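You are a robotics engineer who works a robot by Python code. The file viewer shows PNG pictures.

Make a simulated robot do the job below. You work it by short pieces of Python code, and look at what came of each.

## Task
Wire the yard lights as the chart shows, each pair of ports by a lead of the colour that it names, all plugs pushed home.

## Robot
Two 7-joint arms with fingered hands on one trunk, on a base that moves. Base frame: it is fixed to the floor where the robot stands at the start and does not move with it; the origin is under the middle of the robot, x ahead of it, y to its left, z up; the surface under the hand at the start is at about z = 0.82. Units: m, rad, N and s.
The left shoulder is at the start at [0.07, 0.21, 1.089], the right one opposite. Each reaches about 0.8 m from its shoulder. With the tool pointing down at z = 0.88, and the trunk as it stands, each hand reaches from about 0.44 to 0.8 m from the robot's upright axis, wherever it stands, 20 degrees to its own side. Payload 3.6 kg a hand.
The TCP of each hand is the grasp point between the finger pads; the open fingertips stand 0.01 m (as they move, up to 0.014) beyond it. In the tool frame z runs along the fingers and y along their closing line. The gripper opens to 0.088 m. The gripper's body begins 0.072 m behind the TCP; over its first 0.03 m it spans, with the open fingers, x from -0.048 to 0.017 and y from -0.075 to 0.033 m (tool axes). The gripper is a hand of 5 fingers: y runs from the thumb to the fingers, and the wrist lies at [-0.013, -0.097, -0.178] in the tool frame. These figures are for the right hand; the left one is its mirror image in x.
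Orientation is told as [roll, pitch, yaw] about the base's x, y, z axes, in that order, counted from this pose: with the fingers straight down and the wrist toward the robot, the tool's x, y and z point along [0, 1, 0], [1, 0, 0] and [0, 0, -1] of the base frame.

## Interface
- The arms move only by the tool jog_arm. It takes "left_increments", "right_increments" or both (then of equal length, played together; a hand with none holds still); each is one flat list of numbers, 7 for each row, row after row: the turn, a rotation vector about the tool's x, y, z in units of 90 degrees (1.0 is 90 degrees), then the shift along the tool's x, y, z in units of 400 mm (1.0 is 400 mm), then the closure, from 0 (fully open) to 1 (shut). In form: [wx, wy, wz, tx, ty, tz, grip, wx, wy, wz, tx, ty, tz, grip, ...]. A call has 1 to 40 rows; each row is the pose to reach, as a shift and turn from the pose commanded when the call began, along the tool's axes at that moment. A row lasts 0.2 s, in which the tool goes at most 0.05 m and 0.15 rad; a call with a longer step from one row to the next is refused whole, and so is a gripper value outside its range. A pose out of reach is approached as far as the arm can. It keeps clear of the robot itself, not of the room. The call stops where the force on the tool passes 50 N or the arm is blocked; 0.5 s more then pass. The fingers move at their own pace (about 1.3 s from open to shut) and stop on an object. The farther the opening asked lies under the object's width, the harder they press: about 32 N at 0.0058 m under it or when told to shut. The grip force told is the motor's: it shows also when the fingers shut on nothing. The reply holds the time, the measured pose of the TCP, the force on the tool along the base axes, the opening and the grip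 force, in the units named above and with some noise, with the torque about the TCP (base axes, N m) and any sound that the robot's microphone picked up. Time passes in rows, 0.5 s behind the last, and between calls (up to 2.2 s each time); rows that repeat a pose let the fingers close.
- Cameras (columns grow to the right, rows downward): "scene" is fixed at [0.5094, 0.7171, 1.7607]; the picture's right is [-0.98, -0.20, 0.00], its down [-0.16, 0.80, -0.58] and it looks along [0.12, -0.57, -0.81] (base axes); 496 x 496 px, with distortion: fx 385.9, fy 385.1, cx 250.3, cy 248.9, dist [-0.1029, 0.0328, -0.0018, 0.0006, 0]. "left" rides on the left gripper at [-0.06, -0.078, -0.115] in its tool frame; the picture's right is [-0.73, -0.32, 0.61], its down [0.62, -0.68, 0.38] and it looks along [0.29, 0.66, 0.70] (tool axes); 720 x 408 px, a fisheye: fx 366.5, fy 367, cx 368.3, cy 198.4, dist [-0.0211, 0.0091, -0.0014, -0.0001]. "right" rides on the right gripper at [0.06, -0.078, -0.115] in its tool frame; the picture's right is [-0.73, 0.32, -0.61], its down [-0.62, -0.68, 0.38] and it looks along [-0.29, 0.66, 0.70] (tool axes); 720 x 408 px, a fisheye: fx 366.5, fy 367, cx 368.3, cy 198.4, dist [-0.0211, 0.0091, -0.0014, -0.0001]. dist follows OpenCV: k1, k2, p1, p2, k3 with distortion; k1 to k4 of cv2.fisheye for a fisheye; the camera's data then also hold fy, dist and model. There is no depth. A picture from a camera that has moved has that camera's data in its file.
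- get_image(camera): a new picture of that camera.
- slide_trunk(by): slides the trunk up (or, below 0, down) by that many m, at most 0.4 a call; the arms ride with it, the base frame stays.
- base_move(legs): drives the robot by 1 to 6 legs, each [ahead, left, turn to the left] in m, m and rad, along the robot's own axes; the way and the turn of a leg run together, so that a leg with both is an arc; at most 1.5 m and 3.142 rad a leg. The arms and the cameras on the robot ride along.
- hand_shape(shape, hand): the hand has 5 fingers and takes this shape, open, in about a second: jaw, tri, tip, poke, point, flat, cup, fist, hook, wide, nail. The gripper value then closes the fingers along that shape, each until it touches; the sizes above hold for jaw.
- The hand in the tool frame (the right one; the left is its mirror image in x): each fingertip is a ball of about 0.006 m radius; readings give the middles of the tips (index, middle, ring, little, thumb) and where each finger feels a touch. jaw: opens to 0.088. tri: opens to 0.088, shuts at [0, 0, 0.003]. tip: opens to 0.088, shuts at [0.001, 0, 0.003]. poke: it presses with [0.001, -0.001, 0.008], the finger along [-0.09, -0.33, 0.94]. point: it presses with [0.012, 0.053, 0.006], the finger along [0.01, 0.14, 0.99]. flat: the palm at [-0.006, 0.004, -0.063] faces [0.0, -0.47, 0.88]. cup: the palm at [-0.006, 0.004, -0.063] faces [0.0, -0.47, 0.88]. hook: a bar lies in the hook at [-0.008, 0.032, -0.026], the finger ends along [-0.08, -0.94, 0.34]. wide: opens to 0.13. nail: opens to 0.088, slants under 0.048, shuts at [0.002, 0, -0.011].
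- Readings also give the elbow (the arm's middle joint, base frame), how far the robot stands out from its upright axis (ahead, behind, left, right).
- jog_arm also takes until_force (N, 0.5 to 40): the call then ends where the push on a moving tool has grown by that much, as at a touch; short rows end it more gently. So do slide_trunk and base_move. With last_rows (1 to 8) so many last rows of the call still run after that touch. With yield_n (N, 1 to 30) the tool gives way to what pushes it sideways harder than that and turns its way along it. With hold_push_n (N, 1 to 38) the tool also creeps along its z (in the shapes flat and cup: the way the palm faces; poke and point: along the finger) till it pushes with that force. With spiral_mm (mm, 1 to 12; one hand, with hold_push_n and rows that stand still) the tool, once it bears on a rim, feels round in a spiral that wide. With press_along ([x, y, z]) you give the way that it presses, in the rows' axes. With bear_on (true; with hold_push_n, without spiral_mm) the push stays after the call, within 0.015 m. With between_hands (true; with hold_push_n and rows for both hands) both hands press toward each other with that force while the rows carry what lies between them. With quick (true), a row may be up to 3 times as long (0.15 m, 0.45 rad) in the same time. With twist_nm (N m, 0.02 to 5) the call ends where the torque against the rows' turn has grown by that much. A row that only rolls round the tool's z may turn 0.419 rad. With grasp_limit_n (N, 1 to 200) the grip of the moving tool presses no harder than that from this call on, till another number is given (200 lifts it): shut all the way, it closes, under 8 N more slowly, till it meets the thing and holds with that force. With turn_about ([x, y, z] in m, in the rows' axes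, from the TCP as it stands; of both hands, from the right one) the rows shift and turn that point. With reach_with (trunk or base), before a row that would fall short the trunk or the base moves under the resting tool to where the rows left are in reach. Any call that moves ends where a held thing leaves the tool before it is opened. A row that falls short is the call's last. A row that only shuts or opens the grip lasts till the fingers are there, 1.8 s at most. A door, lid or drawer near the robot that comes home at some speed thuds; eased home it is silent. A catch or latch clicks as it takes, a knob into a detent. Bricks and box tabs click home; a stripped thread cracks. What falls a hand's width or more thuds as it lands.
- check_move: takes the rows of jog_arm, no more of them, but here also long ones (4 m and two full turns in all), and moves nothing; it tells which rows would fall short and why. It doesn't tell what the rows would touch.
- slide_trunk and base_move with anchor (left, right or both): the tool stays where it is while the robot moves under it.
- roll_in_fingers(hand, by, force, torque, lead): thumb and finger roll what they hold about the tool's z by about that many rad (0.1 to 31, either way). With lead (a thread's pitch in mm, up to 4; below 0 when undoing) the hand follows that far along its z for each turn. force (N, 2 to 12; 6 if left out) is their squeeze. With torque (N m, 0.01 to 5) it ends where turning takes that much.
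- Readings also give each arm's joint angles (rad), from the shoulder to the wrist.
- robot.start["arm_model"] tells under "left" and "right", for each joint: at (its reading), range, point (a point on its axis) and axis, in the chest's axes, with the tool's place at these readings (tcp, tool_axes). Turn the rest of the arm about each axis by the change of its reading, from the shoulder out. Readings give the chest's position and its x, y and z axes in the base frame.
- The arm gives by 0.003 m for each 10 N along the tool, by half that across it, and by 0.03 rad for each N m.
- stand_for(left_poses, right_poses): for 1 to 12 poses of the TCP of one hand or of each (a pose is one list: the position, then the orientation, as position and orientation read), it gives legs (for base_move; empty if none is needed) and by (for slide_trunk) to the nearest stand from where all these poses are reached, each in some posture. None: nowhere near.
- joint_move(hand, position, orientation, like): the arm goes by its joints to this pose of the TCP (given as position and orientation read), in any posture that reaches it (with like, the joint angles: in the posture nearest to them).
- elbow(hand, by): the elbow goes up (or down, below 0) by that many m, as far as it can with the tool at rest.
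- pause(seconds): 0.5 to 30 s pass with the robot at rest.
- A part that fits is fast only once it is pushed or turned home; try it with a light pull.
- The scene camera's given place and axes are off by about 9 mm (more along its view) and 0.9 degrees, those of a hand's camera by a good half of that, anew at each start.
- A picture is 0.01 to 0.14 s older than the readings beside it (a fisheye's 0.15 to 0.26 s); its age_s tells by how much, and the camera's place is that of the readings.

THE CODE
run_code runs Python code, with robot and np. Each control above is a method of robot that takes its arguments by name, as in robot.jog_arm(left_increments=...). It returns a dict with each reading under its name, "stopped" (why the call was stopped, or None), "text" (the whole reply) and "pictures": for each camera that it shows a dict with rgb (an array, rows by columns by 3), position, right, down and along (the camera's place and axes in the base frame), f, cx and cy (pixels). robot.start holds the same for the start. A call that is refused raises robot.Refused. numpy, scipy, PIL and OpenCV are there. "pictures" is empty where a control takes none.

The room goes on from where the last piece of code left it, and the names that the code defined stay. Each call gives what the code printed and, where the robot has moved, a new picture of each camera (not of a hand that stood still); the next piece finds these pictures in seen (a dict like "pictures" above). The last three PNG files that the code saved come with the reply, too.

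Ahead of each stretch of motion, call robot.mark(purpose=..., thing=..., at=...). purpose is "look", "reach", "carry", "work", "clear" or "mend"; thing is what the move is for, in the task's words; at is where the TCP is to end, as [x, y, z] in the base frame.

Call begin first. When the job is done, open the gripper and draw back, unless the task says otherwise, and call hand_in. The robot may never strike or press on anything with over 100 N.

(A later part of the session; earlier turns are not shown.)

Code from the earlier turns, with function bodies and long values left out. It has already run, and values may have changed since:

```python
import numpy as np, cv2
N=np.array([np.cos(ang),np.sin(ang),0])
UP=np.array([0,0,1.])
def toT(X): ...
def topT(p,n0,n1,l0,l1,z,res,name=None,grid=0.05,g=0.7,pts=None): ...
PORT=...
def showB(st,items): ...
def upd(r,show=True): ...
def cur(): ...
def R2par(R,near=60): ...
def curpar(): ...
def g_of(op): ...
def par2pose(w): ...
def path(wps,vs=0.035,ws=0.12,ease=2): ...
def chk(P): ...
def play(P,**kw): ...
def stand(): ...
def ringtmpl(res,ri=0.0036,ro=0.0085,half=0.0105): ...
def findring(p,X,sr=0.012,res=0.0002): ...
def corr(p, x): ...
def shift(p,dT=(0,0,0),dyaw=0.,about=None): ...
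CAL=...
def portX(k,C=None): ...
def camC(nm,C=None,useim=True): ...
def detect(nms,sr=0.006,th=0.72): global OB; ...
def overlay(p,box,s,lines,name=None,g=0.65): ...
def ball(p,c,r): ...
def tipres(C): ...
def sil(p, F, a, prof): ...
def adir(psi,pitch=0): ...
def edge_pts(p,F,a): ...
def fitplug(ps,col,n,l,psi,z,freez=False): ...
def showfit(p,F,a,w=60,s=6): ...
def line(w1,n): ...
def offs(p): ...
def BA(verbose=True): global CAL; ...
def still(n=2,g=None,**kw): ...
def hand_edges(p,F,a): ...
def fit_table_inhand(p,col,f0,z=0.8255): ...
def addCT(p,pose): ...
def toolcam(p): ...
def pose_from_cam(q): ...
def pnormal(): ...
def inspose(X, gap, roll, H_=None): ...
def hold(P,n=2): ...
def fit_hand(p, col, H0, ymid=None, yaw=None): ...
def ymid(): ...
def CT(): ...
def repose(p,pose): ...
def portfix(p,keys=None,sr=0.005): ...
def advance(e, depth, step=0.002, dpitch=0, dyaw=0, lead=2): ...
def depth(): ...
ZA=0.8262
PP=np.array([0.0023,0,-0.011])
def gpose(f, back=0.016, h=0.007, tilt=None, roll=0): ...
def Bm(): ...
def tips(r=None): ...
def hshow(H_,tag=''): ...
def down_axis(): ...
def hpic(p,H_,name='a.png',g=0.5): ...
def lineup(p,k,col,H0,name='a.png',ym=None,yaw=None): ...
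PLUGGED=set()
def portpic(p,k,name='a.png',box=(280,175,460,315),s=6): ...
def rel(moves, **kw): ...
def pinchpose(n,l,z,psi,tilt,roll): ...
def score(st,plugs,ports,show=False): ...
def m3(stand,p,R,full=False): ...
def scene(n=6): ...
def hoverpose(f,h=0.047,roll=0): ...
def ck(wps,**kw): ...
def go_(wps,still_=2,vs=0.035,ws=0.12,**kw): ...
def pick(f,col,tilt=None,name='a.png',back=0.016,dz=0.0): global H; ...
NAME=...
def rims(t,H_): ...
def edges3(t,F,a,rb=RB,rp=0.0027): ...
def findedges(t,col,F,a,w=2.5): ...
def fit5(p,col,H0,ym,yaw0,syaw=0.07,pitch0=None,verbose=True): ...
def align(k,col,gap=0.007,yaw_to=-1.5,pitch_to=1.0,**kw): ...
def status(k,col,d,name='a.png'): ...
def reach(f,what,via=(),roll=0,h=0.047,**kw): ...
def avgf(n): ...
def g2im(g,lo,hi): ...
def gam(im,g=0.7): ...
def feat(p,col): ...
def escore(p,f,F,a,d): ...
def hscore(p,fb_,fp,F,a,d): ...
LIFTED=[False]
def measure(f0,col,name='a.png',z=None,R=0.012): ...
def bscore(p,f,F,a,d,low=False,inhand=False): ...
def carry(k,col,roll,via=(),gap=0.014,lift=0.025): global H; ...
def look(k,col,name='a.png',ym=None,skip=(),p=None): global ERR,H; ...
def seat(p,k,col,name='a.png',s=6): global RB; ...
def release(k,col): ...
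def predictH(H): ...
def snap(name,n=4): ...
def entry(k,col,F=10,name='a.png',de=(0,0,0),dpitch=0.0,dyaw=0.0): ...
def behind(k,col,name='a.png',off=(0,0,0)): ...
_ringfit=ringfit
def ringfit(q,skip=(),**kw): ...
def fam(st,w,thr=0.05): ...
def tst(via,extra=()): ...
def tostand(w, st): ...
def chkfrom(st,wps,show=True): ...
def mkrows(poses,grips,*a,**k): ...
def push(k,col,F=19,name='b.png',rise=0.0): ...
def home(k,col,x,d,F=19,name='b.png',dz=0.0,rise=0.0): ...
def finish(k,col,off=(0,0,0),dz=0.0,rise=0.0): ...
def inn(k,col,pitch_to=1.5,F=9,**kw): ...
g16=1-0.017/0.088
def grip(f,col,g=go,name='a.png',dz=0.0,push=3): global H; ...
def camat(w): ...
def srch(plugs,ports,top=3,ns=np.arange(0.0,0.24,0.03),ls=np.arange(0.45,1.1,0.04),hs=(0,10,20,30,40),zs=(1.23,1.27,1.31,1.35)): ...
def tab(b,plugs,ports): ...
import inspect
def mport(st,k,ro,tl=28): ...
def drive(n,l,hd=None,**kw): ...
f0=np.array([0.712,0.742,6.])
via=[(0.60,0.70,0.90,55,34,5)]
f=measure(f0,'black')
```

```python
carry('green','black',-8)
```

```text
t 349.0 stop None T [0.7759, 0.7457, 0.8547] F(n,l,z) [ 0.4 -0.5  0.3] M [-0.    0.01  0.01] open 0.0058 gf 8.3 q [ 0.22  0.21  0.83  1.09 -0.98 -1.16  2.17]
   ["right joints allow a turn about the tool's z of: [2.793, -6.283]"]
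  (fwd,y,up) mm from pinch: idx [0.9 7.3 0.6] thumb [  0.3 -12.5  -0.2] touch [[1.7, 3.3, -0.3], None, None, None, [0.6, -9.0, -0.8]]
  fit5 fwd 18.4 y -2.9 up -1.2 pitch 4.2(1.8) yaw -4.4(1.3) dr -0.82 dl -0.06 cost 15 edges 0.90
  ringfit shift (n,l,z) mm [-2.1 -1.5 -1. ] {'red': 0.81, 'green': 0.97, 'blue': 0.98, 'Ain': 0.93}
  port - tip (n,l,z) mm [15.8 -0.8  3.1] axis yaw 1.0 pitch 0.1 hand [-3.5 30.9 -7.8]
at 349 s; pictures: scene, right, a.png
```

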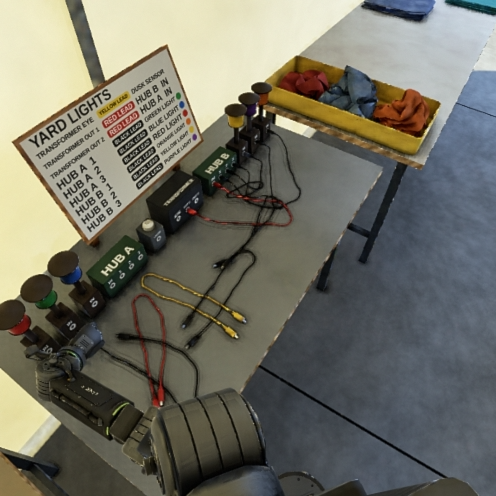

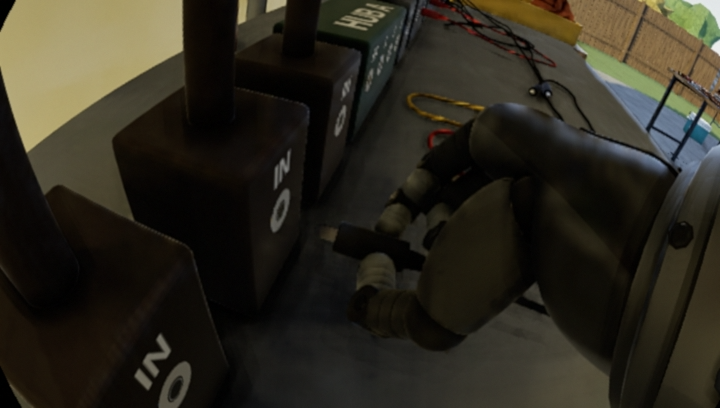

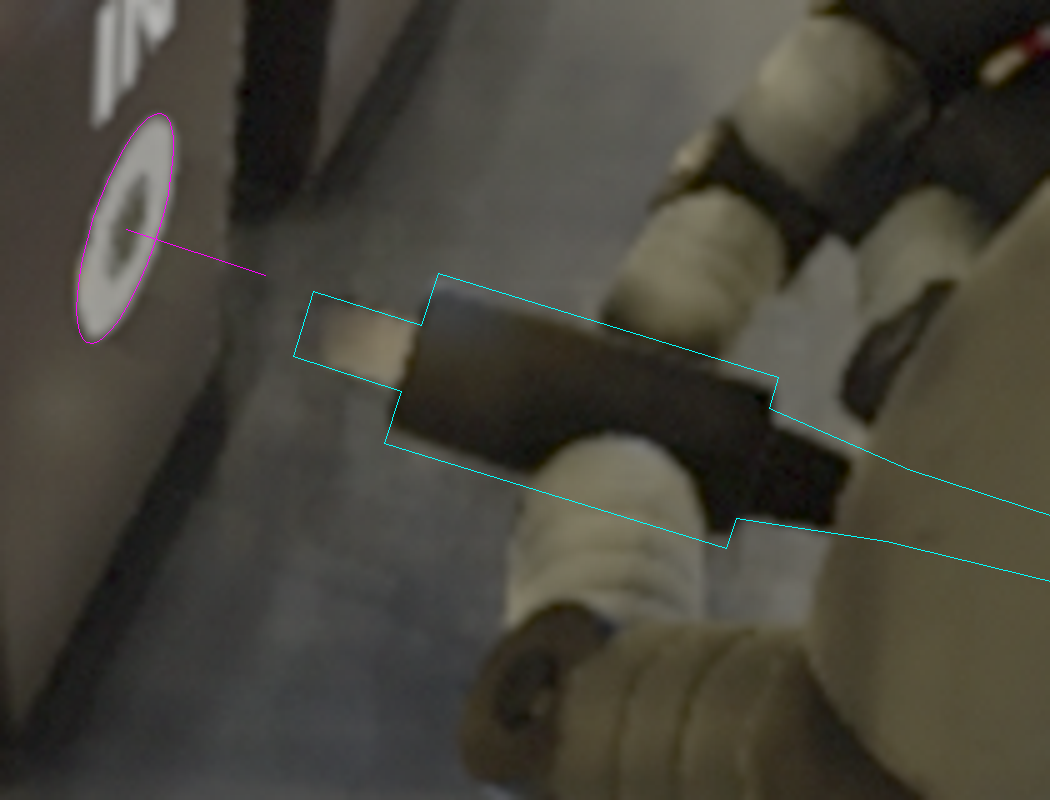

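```python
inn('green','black',1.0,F=7)
```

```text
t 349.9 stop None T [0.7839, 0.7461, 0.8575] F(n,l,z) [-0.1  0.5 -0.5] M [ 0.   -0.04  0.02] open 0.0058 gf 7.8 q [ 0.27  0.24  0.82  1.03 -1.   -1.18  2.23]
   ["right joints allow a turn about the tool's z of: [2.793, -6.283]"]
  (fwd,y,up) mm from pinch: idx [0.9 7.3 0.6] thumb [  0.3 -12.5  -0.2] touch [[0.8, 2.7, -1.0], None, None, None, [1.6, -8.7, -0.9]]
  fit5 fwd 18.4 y -3.0 up -1.3 pitch 2.7(1.7) yaw -2.8(1.2) dr -0.77 dl -0.09 cost 11 edges 0.84
  ringfit shift (n,l,z) mm [-1.8 -4.5 -3.9] {'green': 0.82, 'blue': 0.93, 'Ain': 0.84}
  port - tip (n,l,z) mm [7.5 3.6 3.6] axis yaw -3.5 pitch -0.2 hand [-6.3 31.8 -7.8]
at 350 s; pictures: scene, right, a.png
```

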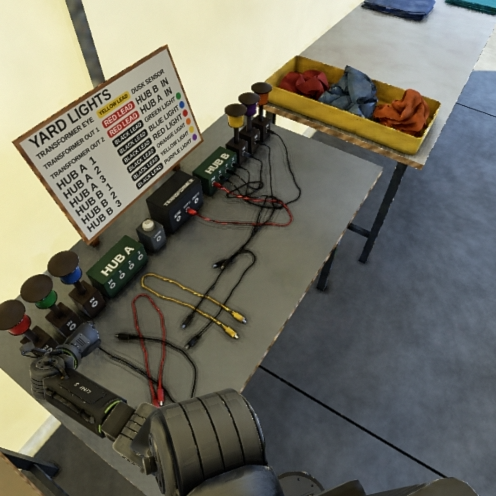

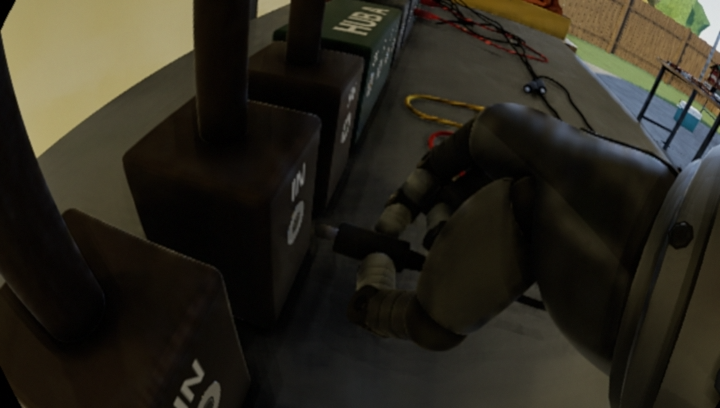

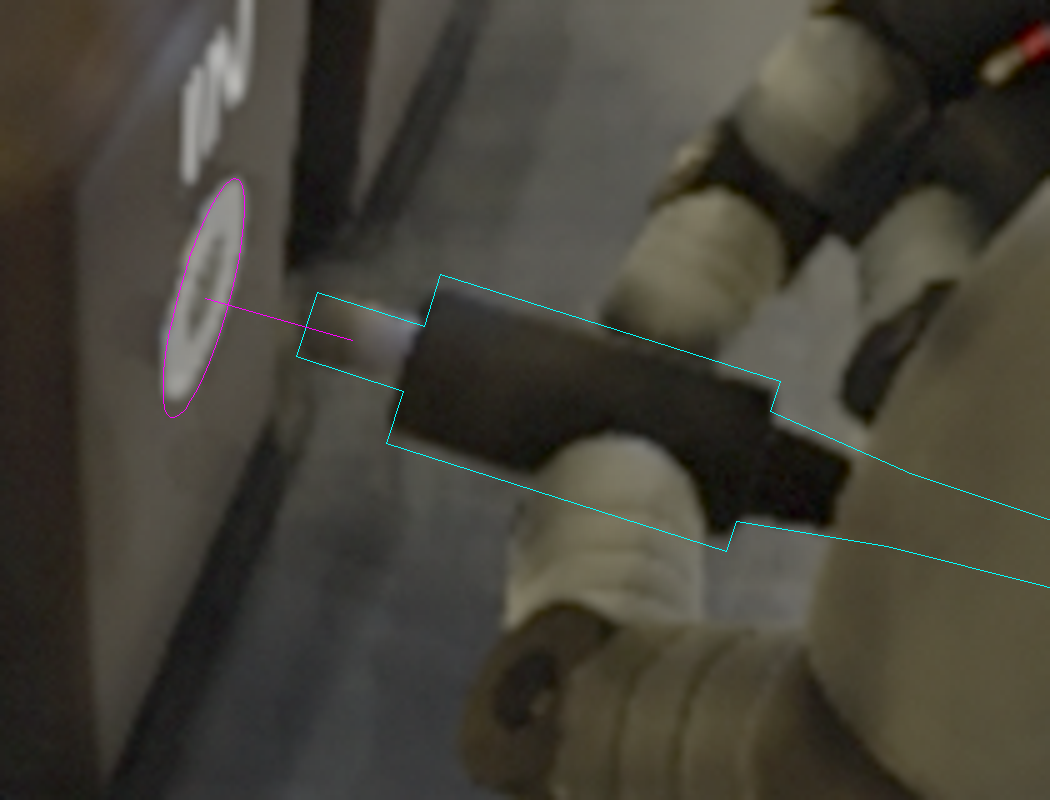

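```python
for i in range(3):
    p=snap('last',4);q,ks,xx=ringfit(corr(p,CAL['mount']['R']))
print({k:toT(portX(k)).round(4).tolist() for k in ('red','green','blue','Ain','A1','A2','A3')})
```

```text
  ringfit shift (n,l,z) mm [-1.8 -4.5 -3.9] {'green': 0.82, 'blue': 0.93, 'Ain': 0.84}
  ringfit shift (n,l,z) mm [-1.8 -4.5 -3.9] {'green': 0.82, 'blue': 0.93, 'Ain': 0.84}
  ringfit shift (n,l,z) mm [-1.8 -4.5 -3.9] {'green': 0.81, 'blue': 0.93, 'Ain': 0.84}
{'red': [0.8139, 0.8278, 0.8658], 'green': [0.8136, 0.748, 0.8658], 'blue': [0.8131, 0.6682, 0.8658], 'Ain': [0.8127, 0.6002, 0.8658], 'A1': [0.8125, 0.5623, 0.8658], 'A2': [0.8123, 0.5242, 0.8658], 'A3': [0.8121, 0.4863, 0.8658]}
at 350 s; pictures: none, as the robot has not moved
```

```python
BIAS=[np.array([-1.7,-0.9,0.0])*1e-3]
def ringfit(q,skip=(),**kw):
    q=shift(q,BIAS[0])
    o=_ringfit(q,skip=skip,**kw)
    if not o[1] and skip:
        keep=set(PLUGGED);PLUGGED.difference_update(skip)
        try:o=_ringfit(q,**kw)
        finally:PLUGGED.update(keep)
    if o[1] and np.linalg.norm(o[2])>2.8:
        k=min(o[1],key=lambda k:np.linalg.norm(portX(k)-(cur()[0]+0.03*N)))
        o=_ringfit(q,keys=[k],**kw)
    return o
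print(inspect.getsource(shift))
look('green','black')
```

```text
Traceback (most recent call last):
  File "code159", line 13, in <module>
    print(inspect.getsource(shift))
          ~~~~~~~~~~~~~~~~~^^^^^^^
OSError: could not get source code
at 350 s; pictures: none, as the robot has not moved
```

```python
qq=corr(snap('last',1),CAL['mount']['R']);print(toT(np.array(shift(qq,np.array([0.001,0.002,0.003]))['position'])-qq['position']))
look('green','black')
```

```text
[0.001 0.002 0.003]
  fit5 fwd 18.4 y -3.0 up -1.3 pitch 2.9(1.7) yaw -3.0(1.2) dr -0.78 dl -0.09 cost 10 edges 0.84
  ringfit shift (n,l,z) mm [-0.  -3.6 -4. ] {'green': 0.84, 'blue': 0.94, 'Ain': 0.84}
  ringfit shift (n,l,z) mm [-1.4  0.3 -0.7] {'green': 0.95}
  port - tip (n,l,z) mm [ 8.8 -0.4  0.3] axis yaw -3.3 pitch -0.2 hand [-6.3 31.8 -7.8]
at 350 s; pictures: a.png
```

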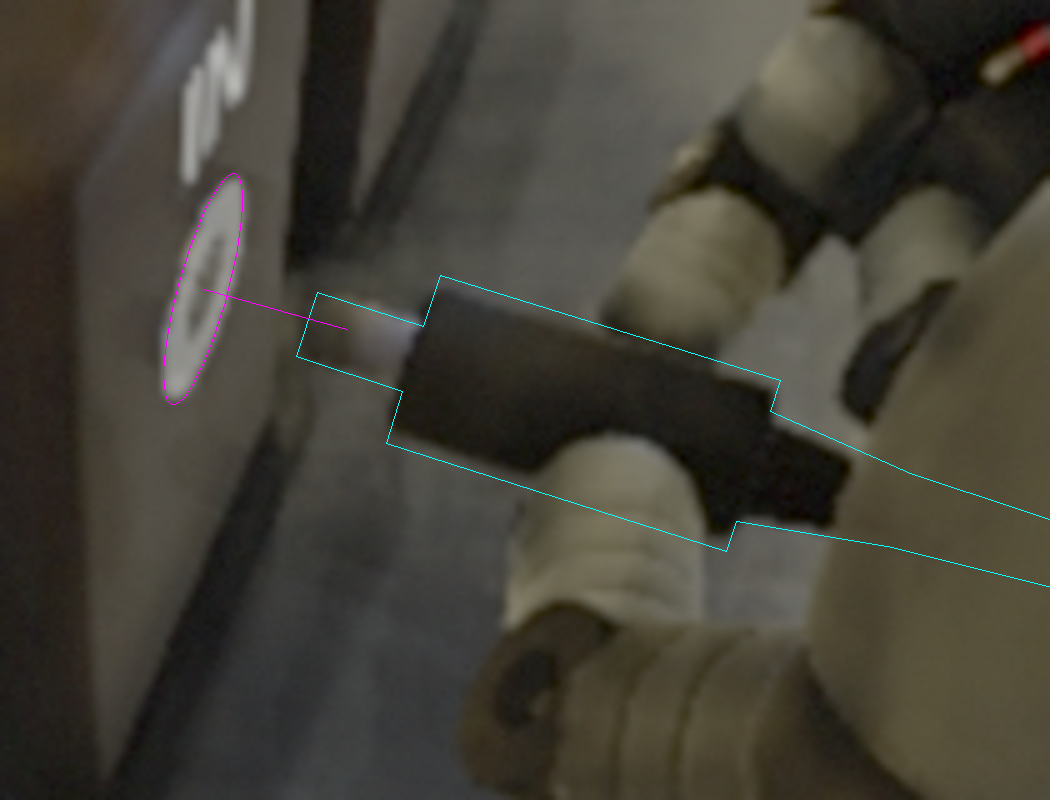

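```python
entry('green','black',F=7)
```

```text
t 351.9 stop stopped in row 8 (right hand): the force on the tool changed by as much as was asked; the commanded pose now lies on the row's line, as far along as the tool got T [0.7974, 0.7433, 0.856] F(n,l,z) [-2.7  0.4  0.3] M [-0.01 -0.01  0.07] open 0.0057 gf 7.9 q [ 0.3   0.28  0.82  0.94 -1.01 -1.16  2.25]
   ["right joints allow a turn about the tool's z of: [2.094, -6.283]", "stopped in row 8 (right hand): the force on the tool changed by as much as was asked; the commanded pose now lies on the row's line, as far along as the tool got"]
  (fwd,y,up) mm from pinch: idx [0.9 7.3 0.6] thumb [ -1.  -13.2  -1.3] touch [[0.4, 2.6, -0.7], None, None, None, [1.4, -8.9, -0.6]]
  hand says pin 4.7 mm in
at 352 s; pictures: scene, right, a.png
```

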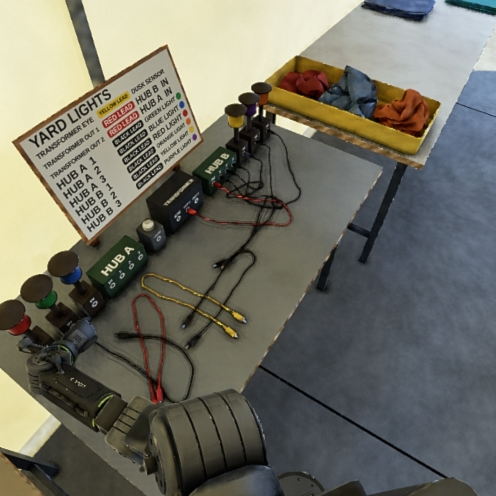

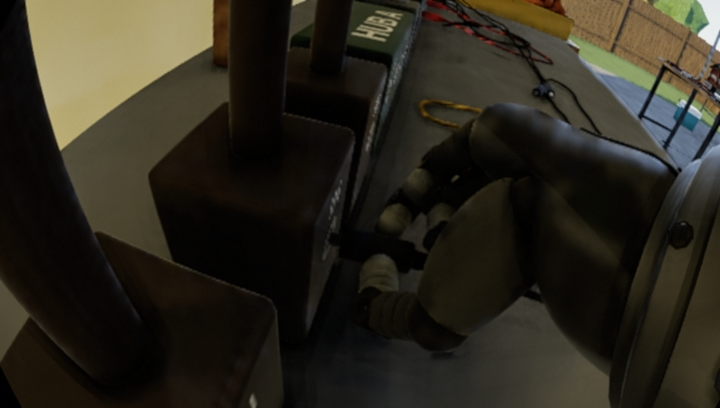

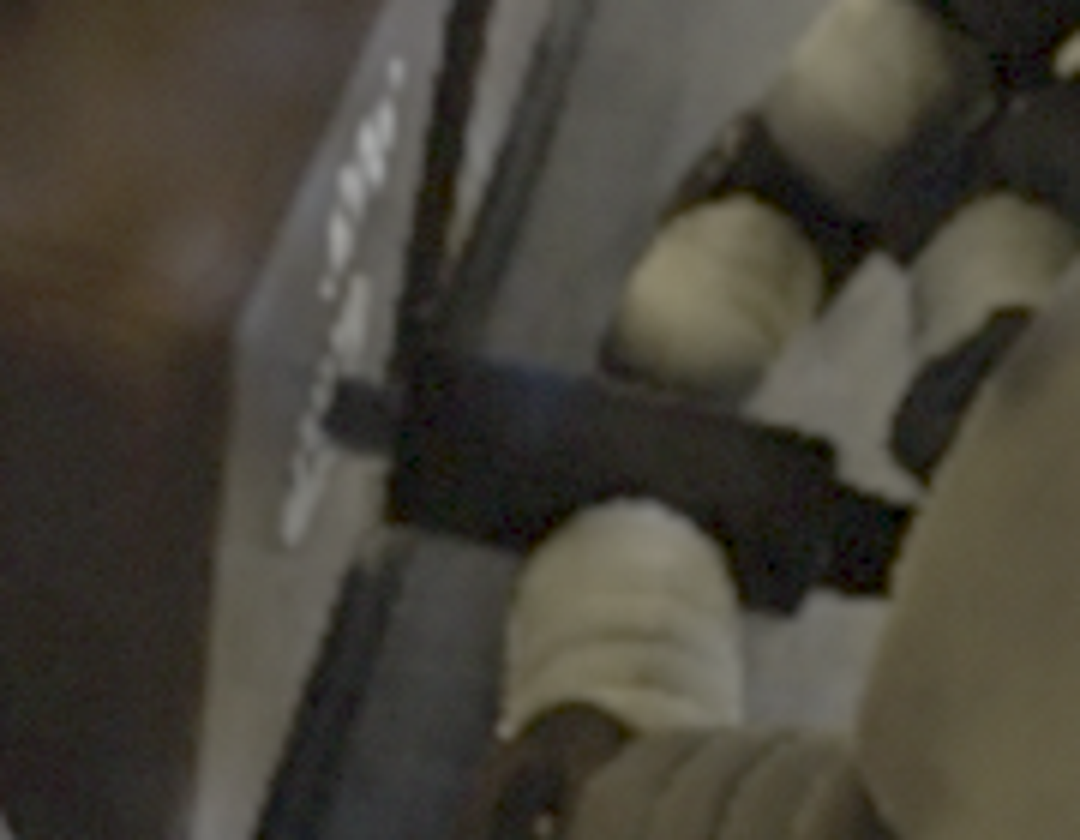

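```python
def finish(k,col,dz=0.0,rise=0.0,F=21):
    x,d=behind(k,col,off=-BIAS[0])
    if not 2.5<x[0]<5.8 or abs(x[1])>3 or abs(x[2])>2.2: print('look first',x);return x,d
    if home(k,col,x,d,F=F,dz=dz,rise=rise): release(k,col)
    return x,d
x,d=finish('green','black',dz=0.0003,rise=0.0003)
```

```text
t 353.7 stop None T [0.7792, 0.7449, 0.8548] F(n,l,z) [0.5 0.3 0.1] M [0.03 0.   0.  ] open 0.0235 gf 0.0 q [ 0.26  0.22  0.83  1.04 -1.   -1.18  2.23]
   ["right joints allow a turn about the tool's z of: [2.793, -6.283]"]
  ringfit shift (n,l,z) mm [0.4 1.4 0.6] {'blue': 0.97, 'Ain': 0.94}
  seat green gap 4.8 mm, off 0.8 mm, angle 0.2 deg, score 0.54
  pinch - port (n,l,z) mm [-39.3  -0.6   0.1]
t 354.7 stop None T [0.7794, 0.7448, 0.8536] F(n,l,z) [-0.9 -0.7 -0.4] M [-0.01 -0.01  0.01] open 0.0043 gf 0.0 q [ 0.26  0.23  0.83  1.03 -1.   -1.18  2.23]
   ["right joints allow a turn about the tool's z of: [2.793, -6.283]"]
  (fwd,y,up) mm from pinch: idx [ 2.2  6.3 -0.7] thumb [  0.4 -12.2   0.1] touch [[0.9, 1.5, 0.1], None, None, None, [5.0, -7.7, -1.0]]
t 356.7 stop stopped in row 7 (right hand): the force on the tool changed by as much as was asked; the commanded pose now lies on the row's line, as far along as the tool got T [0.7831, 0.743, 0.8536] F(n,l,z) [-8.8 -2.5 -2.2] M [ 0.02 -0.16  0.  ] open 0.0 gf 10.7 q [ 0.27  0.24  0.82  1.   -1.01 -1.17  2.24]
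   ["right joints allow a turn about the tool's z of: [2.618, -6.283]", "stopped in row 7 (right hand): the force on the tool changed by as much as was asked; the commanded pose now lies on the row's line, as far along as the tool got"]
  (fwd,y,up) mm from pinch: idx [1.  1.3 1.8] thumb [-2.6 -8.6  0.9] touch [[2.8, -0.1, 2.8], None, None, None, [-2.2, -4.7, 3.6]]
  snap heard: False
  ringfit shift (n,l,z) mm [ 1.1 -0.8  0.9] {'blue': 0.95, 'Ain': 0.91, 'A1': 0.89}
  seat green gap 3.2 mm, off -0.7 mm, angle 6.3 deg, score 0.55
  pinch - port (n,l,z) mm [-34.7  -4.8  -0.9]
at 357 s; pictures: scene, right, a.png, b.png
```

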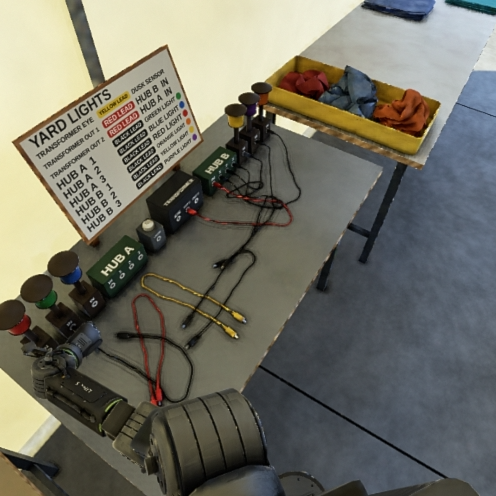

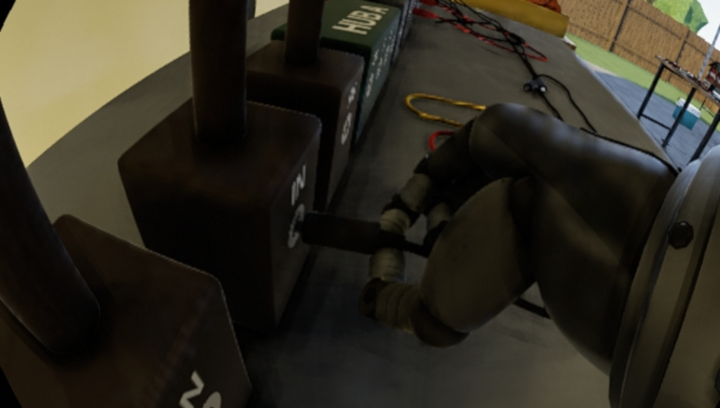

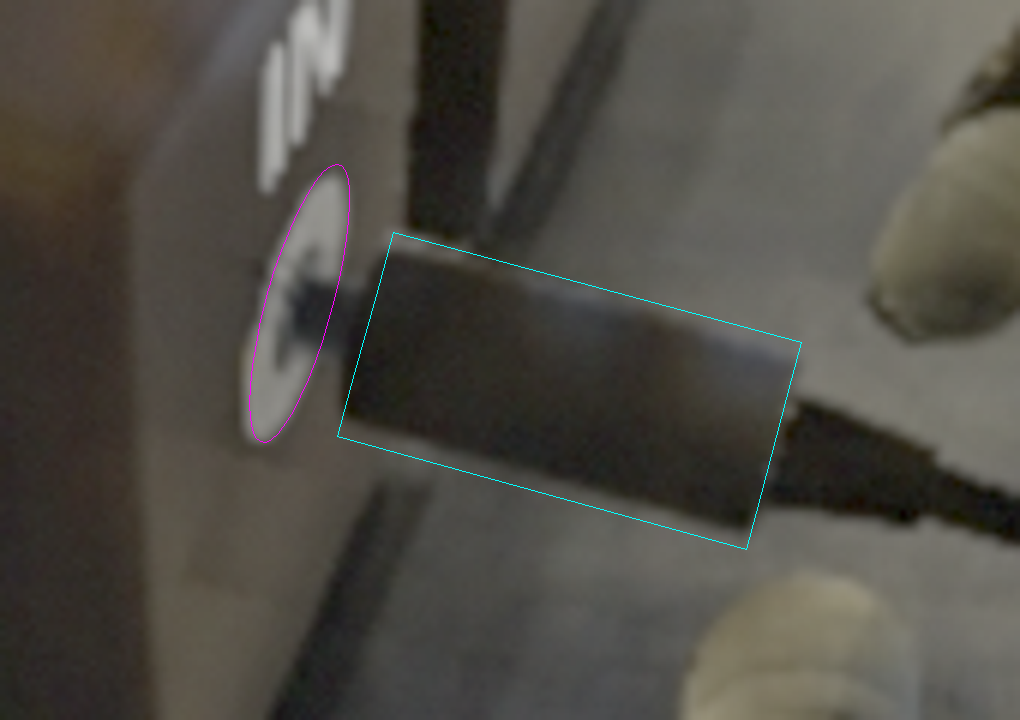

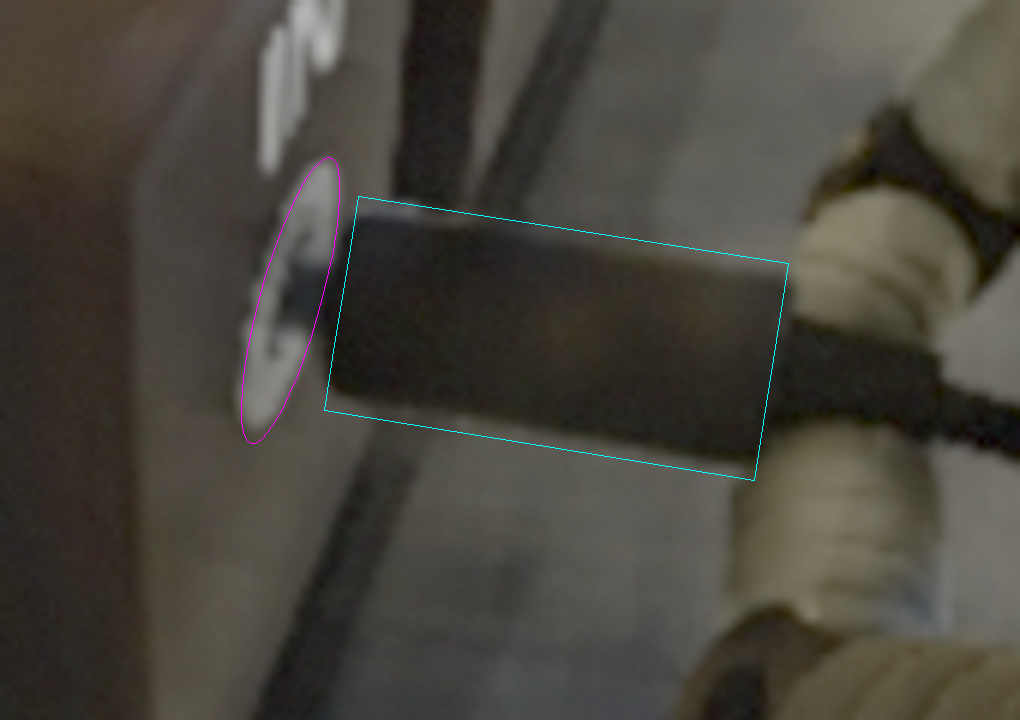

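```python
robot.mark(purpose='mend',thing='black lead plug in '+NAME['green'],at=(cur()[0]-0.004*pnormal()+0.002*UP).tolist())
un=8.8*0.00055
P=[(-un,0,0,g16),(-un,0,0,g16)]+[(-un-0.0025*u,0.002*u,0.002*u,g16) for u in (0.6,1,1,1)]
rel(P);x,d=seat(snap('last',3),'green','black','a.png')
```

```text
t 358.0 stop None T [0.7793, 0.7454, 0.8563] F(n,l,z) [-0.2 -0.3  0.8] M [0.04 0.   0.01] open 0.0178 gf 0.1 q [ 0.26  0.22  0.82  1.05 -1.   -1.18  2.22]
   ["right joints allow a turn about the tool's z of: [2.793, -6.283]"]
  ringfit shift (n,l,z) mm [ 1.2 -0.1 -0.7] {'blue': 0.96, 'Ain': 0.95}
  seat green gap 3.3 mm, off -0.6 mm, angle 3.1 deg, score 0.55
  pinch - port (n,l,z) mm [-38.4  -1.7   0.3]
at 358 s; pictures: scene, right, a.png
```

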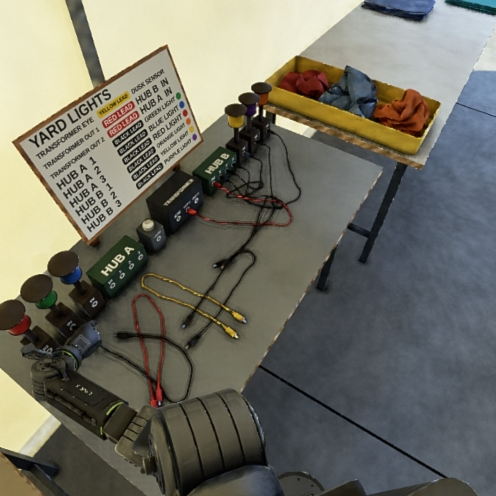

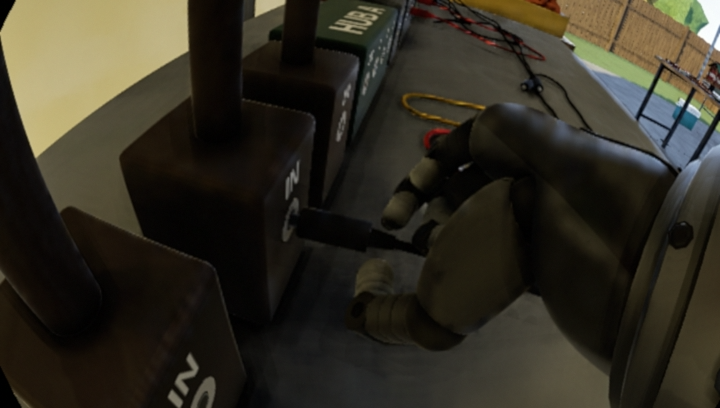

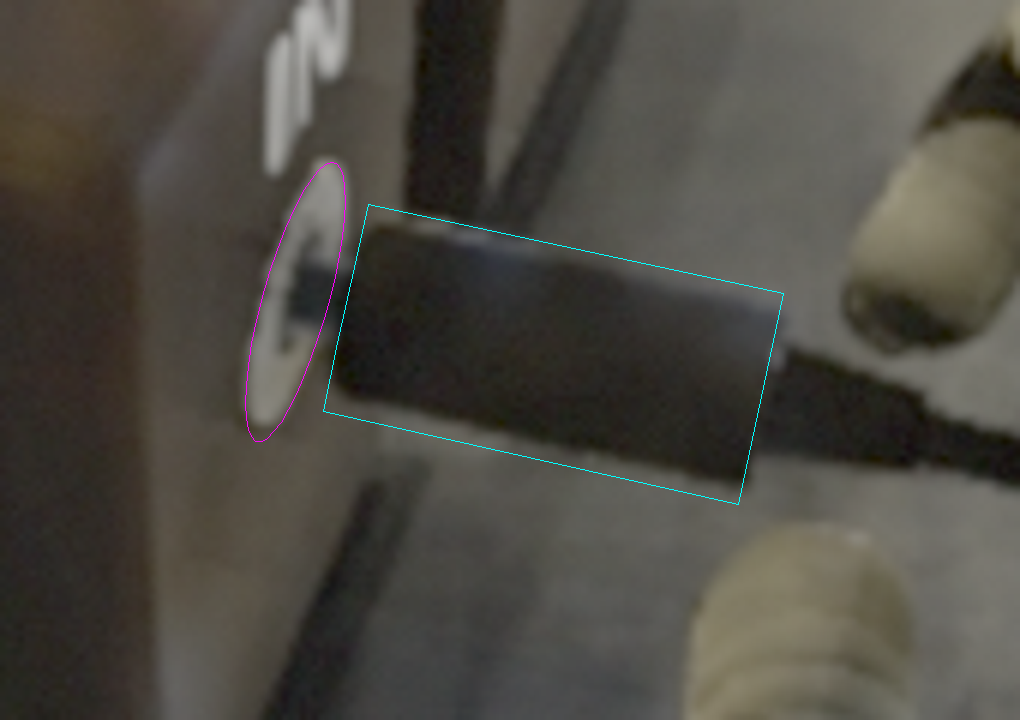

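```python
r=rel([(0.0003,0,0.002,g16),(0.0003,0,0.002,1.0),(0.0003,0,0.002,1.0)],grasp_limit_n=11);tips()
u=[(Bm()@(v-PP))[2] for v in (r.get('right_touch') or []) if v is not None];print(u)
def push(k,col,F=21,name='b.png',rise=0.0,left=0.0):
    r=rel([(0.0028*i,left*i,rise*i,1.0) for i in range(1,9)],until_force=F);tips()
    ok='snap' in r['text'];print('  snap heard:',ok)
    if not ok: seat(snap('last',6),k,col,name)
    return ok
if len(u)==2 and -0.0035<np.mean(u)<-0.0005:
    robot.mark(purpose='work',thing='black lead plug into '+NAME['green'],at=(cur()[0]+0.006*pnormal()).tolist())
    if push('green','black',rise=0.0003,left=0.0003): release('green','black')
```

```text
t 360.0 stop None T [0.7794, 0.7462, 0.8596] F(n,l,z) [-2.8 -0.3 -0.8] M [-0.02 -0.01  0.  ] open 0.0029 gf 8.2 q [ 0.26  0.22  0.83  1.06 -1.   -1.19  2.21]
   ["right joints allow a turn about the tool's z of: [2.793, -6.283]"]
  (fwd,y,up) mm from pinch: idx [1.4 6.3 1.3] thumb [ -1.2 -10.4   0.7] touch [[2.3, 1.8, -4.5], None, None, None, [3.2, -5.5, -3.6]]
[np.float64(-0.004480703604857655), np.float64(-0.003643864606181751)]
at 360 s; pictures: scene, right
```

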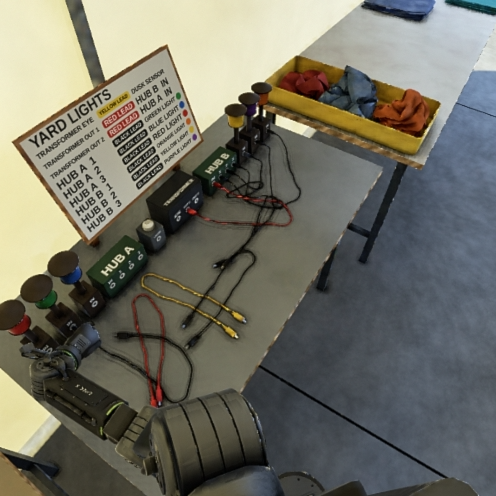

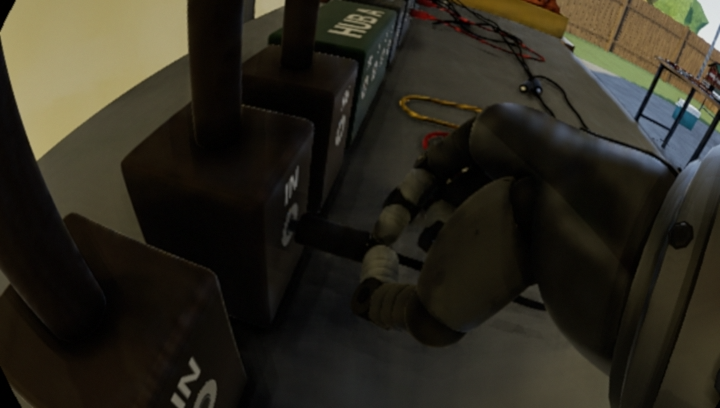

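```python
robot.mark(purpose='work',thing='black lead plug into '+NAME['green'],at=(cur()[0]+0.006*pnormal()).tolist())
r=rel([(0.001,0,-0.0012,1.0)]+[(0.001+0.0028*i,0.0002*i,-0.0012,1.0) for i in range(1,9)],until_force=20);tips()
ok='snap' in r['text'];print(ok)
if ok: release('green','black')
else: seat(snap('last',4),'green','black','a.png')
```

```text
t 362.2 stop stopped in row 8 (right hand): the force on the tool changed by as much as was asked; the commanded pose now lies on the row's line, as far along as the tool got T [0.7857, 0.7472, 0.8586] F(n,l,z) [-9.3 -1.1  1.5] M [-0.   -0.08 -0.04] open 0.0032 gf 10.6 q [ 0.28  0.24  0.82  1.   -1.01 -1.18  2.24]
   ["right joints allow a turn about the tool's z of: [2.618, -6.283]", 'heard: snap', "stopped in row 8 (right hand): the force on the tool changed by as much as was asked; the commanded pose now lies on the row's line, as far along as the tool got"]
  (fwd,y,up) mm from pinch: idx [0.2 6.4 0.2] thumb [-2.1 -8.3 -0.7] touch [[3.3, 3.3, -3.6], None, None, None, [3.4, -5.0, -3.8]]
True
t 363.5 stop None T [0.78, 0.746, 0.857] F(n,l,z) [ 1.1 -1.2  0.5] M [-0.04 -0.01  0.01] open 0.0026 gf 5.3 q [ 0.26  0.22  0.82  1.05 -1.   -1.18  2.22]
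   ["right joints allow a turn about the tool's z of: [2.793, -6.283]"]
  ringfit shift (n,l,z) mm [0.3 1.7 0.6] {'blue': 0.96, 'Ain': 0.96}
  seat green gap 0.3 mm, off 0.6 mm, angle -3.1 deg, score 0.47
  pinch - port (n,l,z) mm [-38.7   0.7   2.2]
t 365.5 stop None T [0.7667, 0.7463, 0.8905] F(n,l,z) [-0.1 -0.8  0.6] M [ 0.03 -0.02 -0.02] open 0.0264 gf 0.1 q [ 0.21  0.16  0.84  1.28 -0.97 -1.26  2.08]
   ["right joints allow a turn about the tool's z of: [3.142, -6.283]"]
at 365 s; pictures: scene, right, c.png
```

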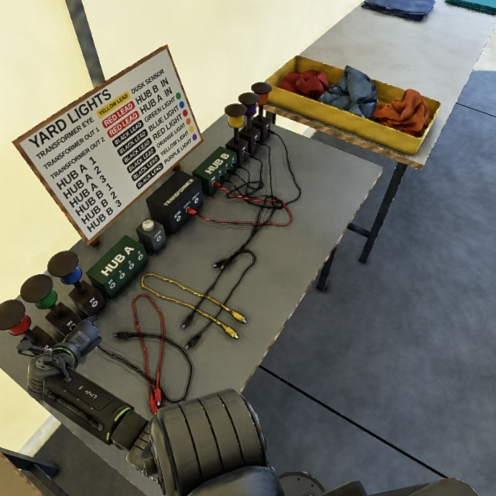

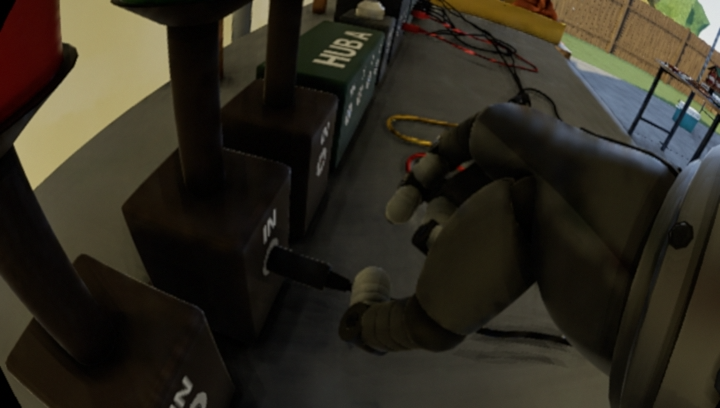

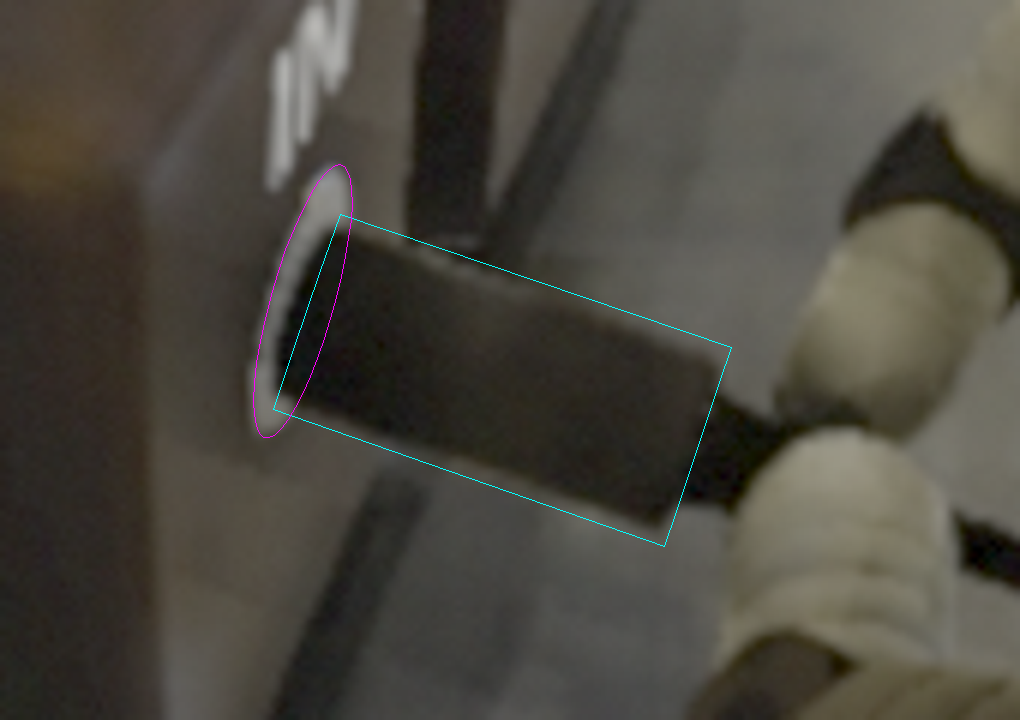

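```python
c=scene(4)
topT(c,0.38,0.85,0.3,0.9,ZA,0.0006,'a.png')
```

```text
at 365 s; pictures: a.png
```

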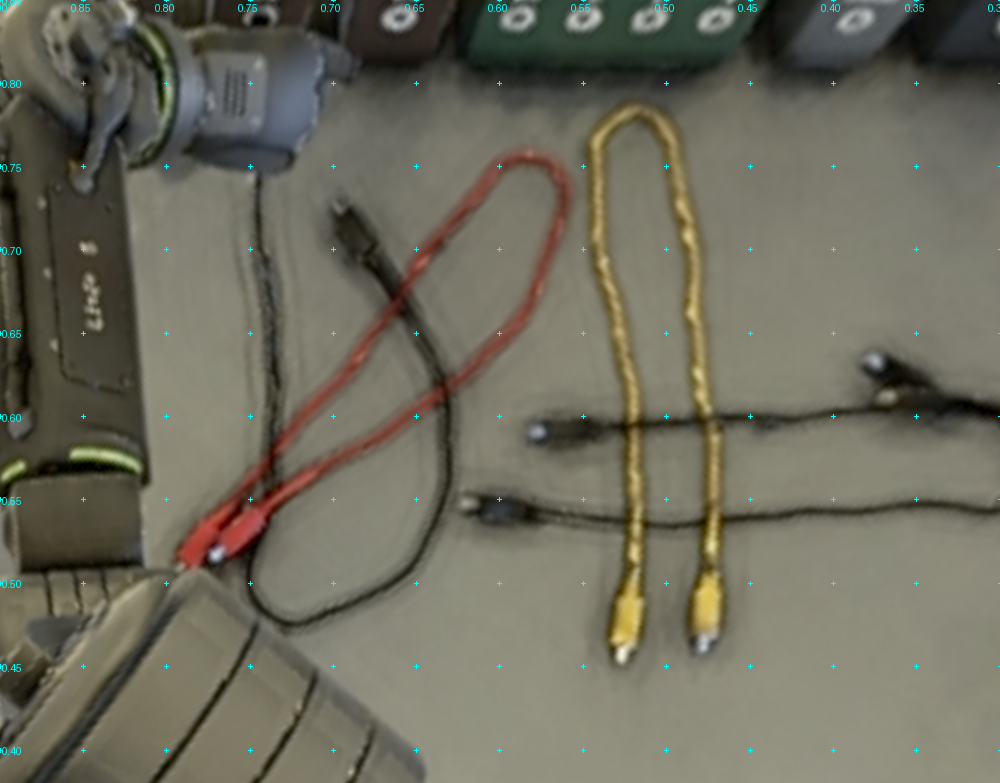

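```python
TILT=30
f0=np.array([0.722,0.692,32.])
reach(f0,'black lead plug',via=[(0.72,0.715,0.888,10,31,-4)])
f=measure(f0,'black')
```

```text
t 367.5 stop None T [0.6776, 0.6721, 0.8557] F(n,l,z) [ 0.8 -0.9  0. ] M [ 0.   -0.03 -0.02] open 0.0264 gf 0.1 q [-0.44  0.1   0.89  1.64 -0.11 -0.75  1.5 ]
   ["right joints allow a turn about the tool's z of: [0.873, -5.76]"]
plug [0.72, 0.6921, 35.946, 0.8262] score 0.66
at 368 s; pictures: scene, right, a.png
```

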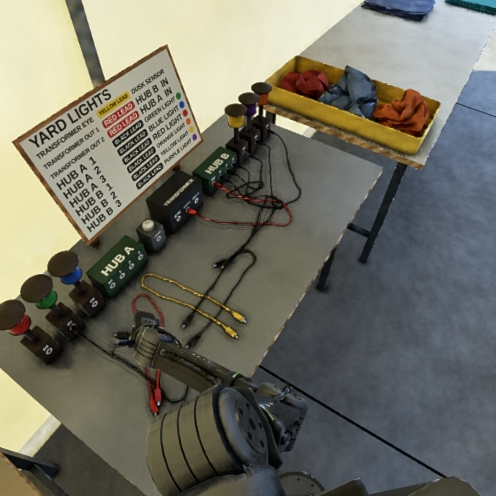

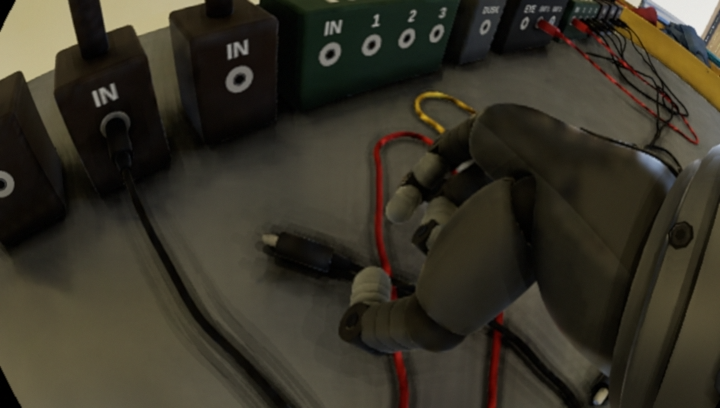

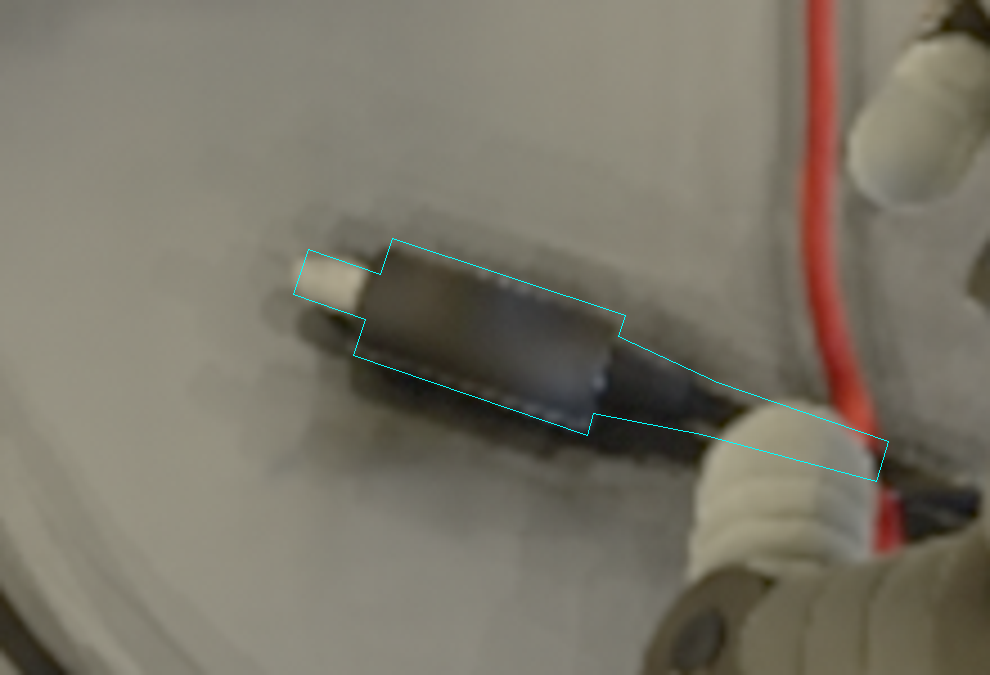

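```python
s0=stand()
for z in (1.349,1.32,1.29):
    st=s0[:3]+(z,)
    for k,ro in (('A1',22),('Ain',-10),('red',-3)):
        print(z,k,[ (round(float(a),2),None if b is None else b.round(2).tolist()) for a,b in [m3(st,*pinchpose(0.80,PORT[k]-0.003,0.866,-4,27,ro),True)]],round(float(mport(st,k,ro)),2))
    print('  R1',m3(st,*pinchpose(0.53,0.755,0.827,125,33,0)),m3(st,*pinchpose(0.549,0.612,0.827,90,33,0)),m3(st,*pinchpose(0.707,0.683,0.827,36,30,0)))
```

```text
1.349 A1 [(0.39, [0.48, 1.34, -1.88, 0.79, 1.89, -0.26, 2.45])] 0.38
1.349 Ain [(0.39, [0.14, 0.51, 0.87, 0.79, -0.77, -1.02, 2.11])] 0.38
1.349 red [(0.41, [0.7, 0.12, 1.32, 0.81, -1.59, -0.97, 2.17])] 0.24
  R1 0.6271437776406539 0.4737081247639683 0.7002236186043524
1.32 A1 [(0.54, [-0.6, 1.04, 0.31, 0.94, 0.87, -0.79, 2.32])] 0.48
1.32 Ain [(0.57, [0.43, 0.35, 1.43, 0.97, -1.24, -0.82, 1.77])] 0.56
1.32 red [(0.47, [1.01, 0.07, 1.88, 0.98, -2.19, -0.7, 2.15])] 0.12
  R1 0.5704148797580739 0.4479342701720248 0.6763242576868067
1.29 A1 [(0.48, [-0.66, 0.98, 0.56, 1.07, 0.77, -0.93, 2.26])] 0.39
1.29 Ain [(0.71, [0.65, 0.31, 1.68, 1.11, -1.43, -0.67, 1.55])] 0.63
1.29 red [(0.26, [0.62, 0.06, 1.1, 1.11, -1.31, -1.16, 1.95])] 0.03
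  R1 0.3540776412827289 0.4140964331907955 0.6109133444653154
at 368 s; pictures: none, as the robot has not moved
```

```python
LIFTED[0]=False; H=pick(f,'black',back=0.017)
```

```text
t 369.0 stop None T [0.7111, 0.6824, 0.8207] F(n,l,z) [-0.5 -0.6  0.4] M [ 0.01 -0.02  0.  ] open 0.0264 gf 0.1 q [-0.35  0.2   0.85  1.4  -0.1  -0.61  1.47]
   ["right joints allow a turn about the tool's z of: [1.222, -1.92]"]
t 371.8 stop None T [0.7107, 0.6825, 0.8168] F(n,l,z) [0.8 1.3 2.4] M [0.05 0.02 0.02] open 0.0068 gf 8.2 q [-0.35  0.2   0.85  1.38 -0.1  -0.6   1.47]
   ["right joints allow a turn about the tool's z of: [2.443, -1.92]"]
  (fwd,y,up) mm from pinch: idx [2.  7.7 0.5] thumb [ -1.7 -12.6   1. ] touch [[2.6, 3.6, -0.3], None, None, None, [-0.8, -9.3, 0.1]]
  pinch height 7.9
on table front (fwd,y,up) [18.9 -2.7 -1.3] at tips [ 0.  -1.7 -1.3] pitch -0.1 yaw -3.1 score 0.64
at 372 s; pictures: scene, right, a.png
```

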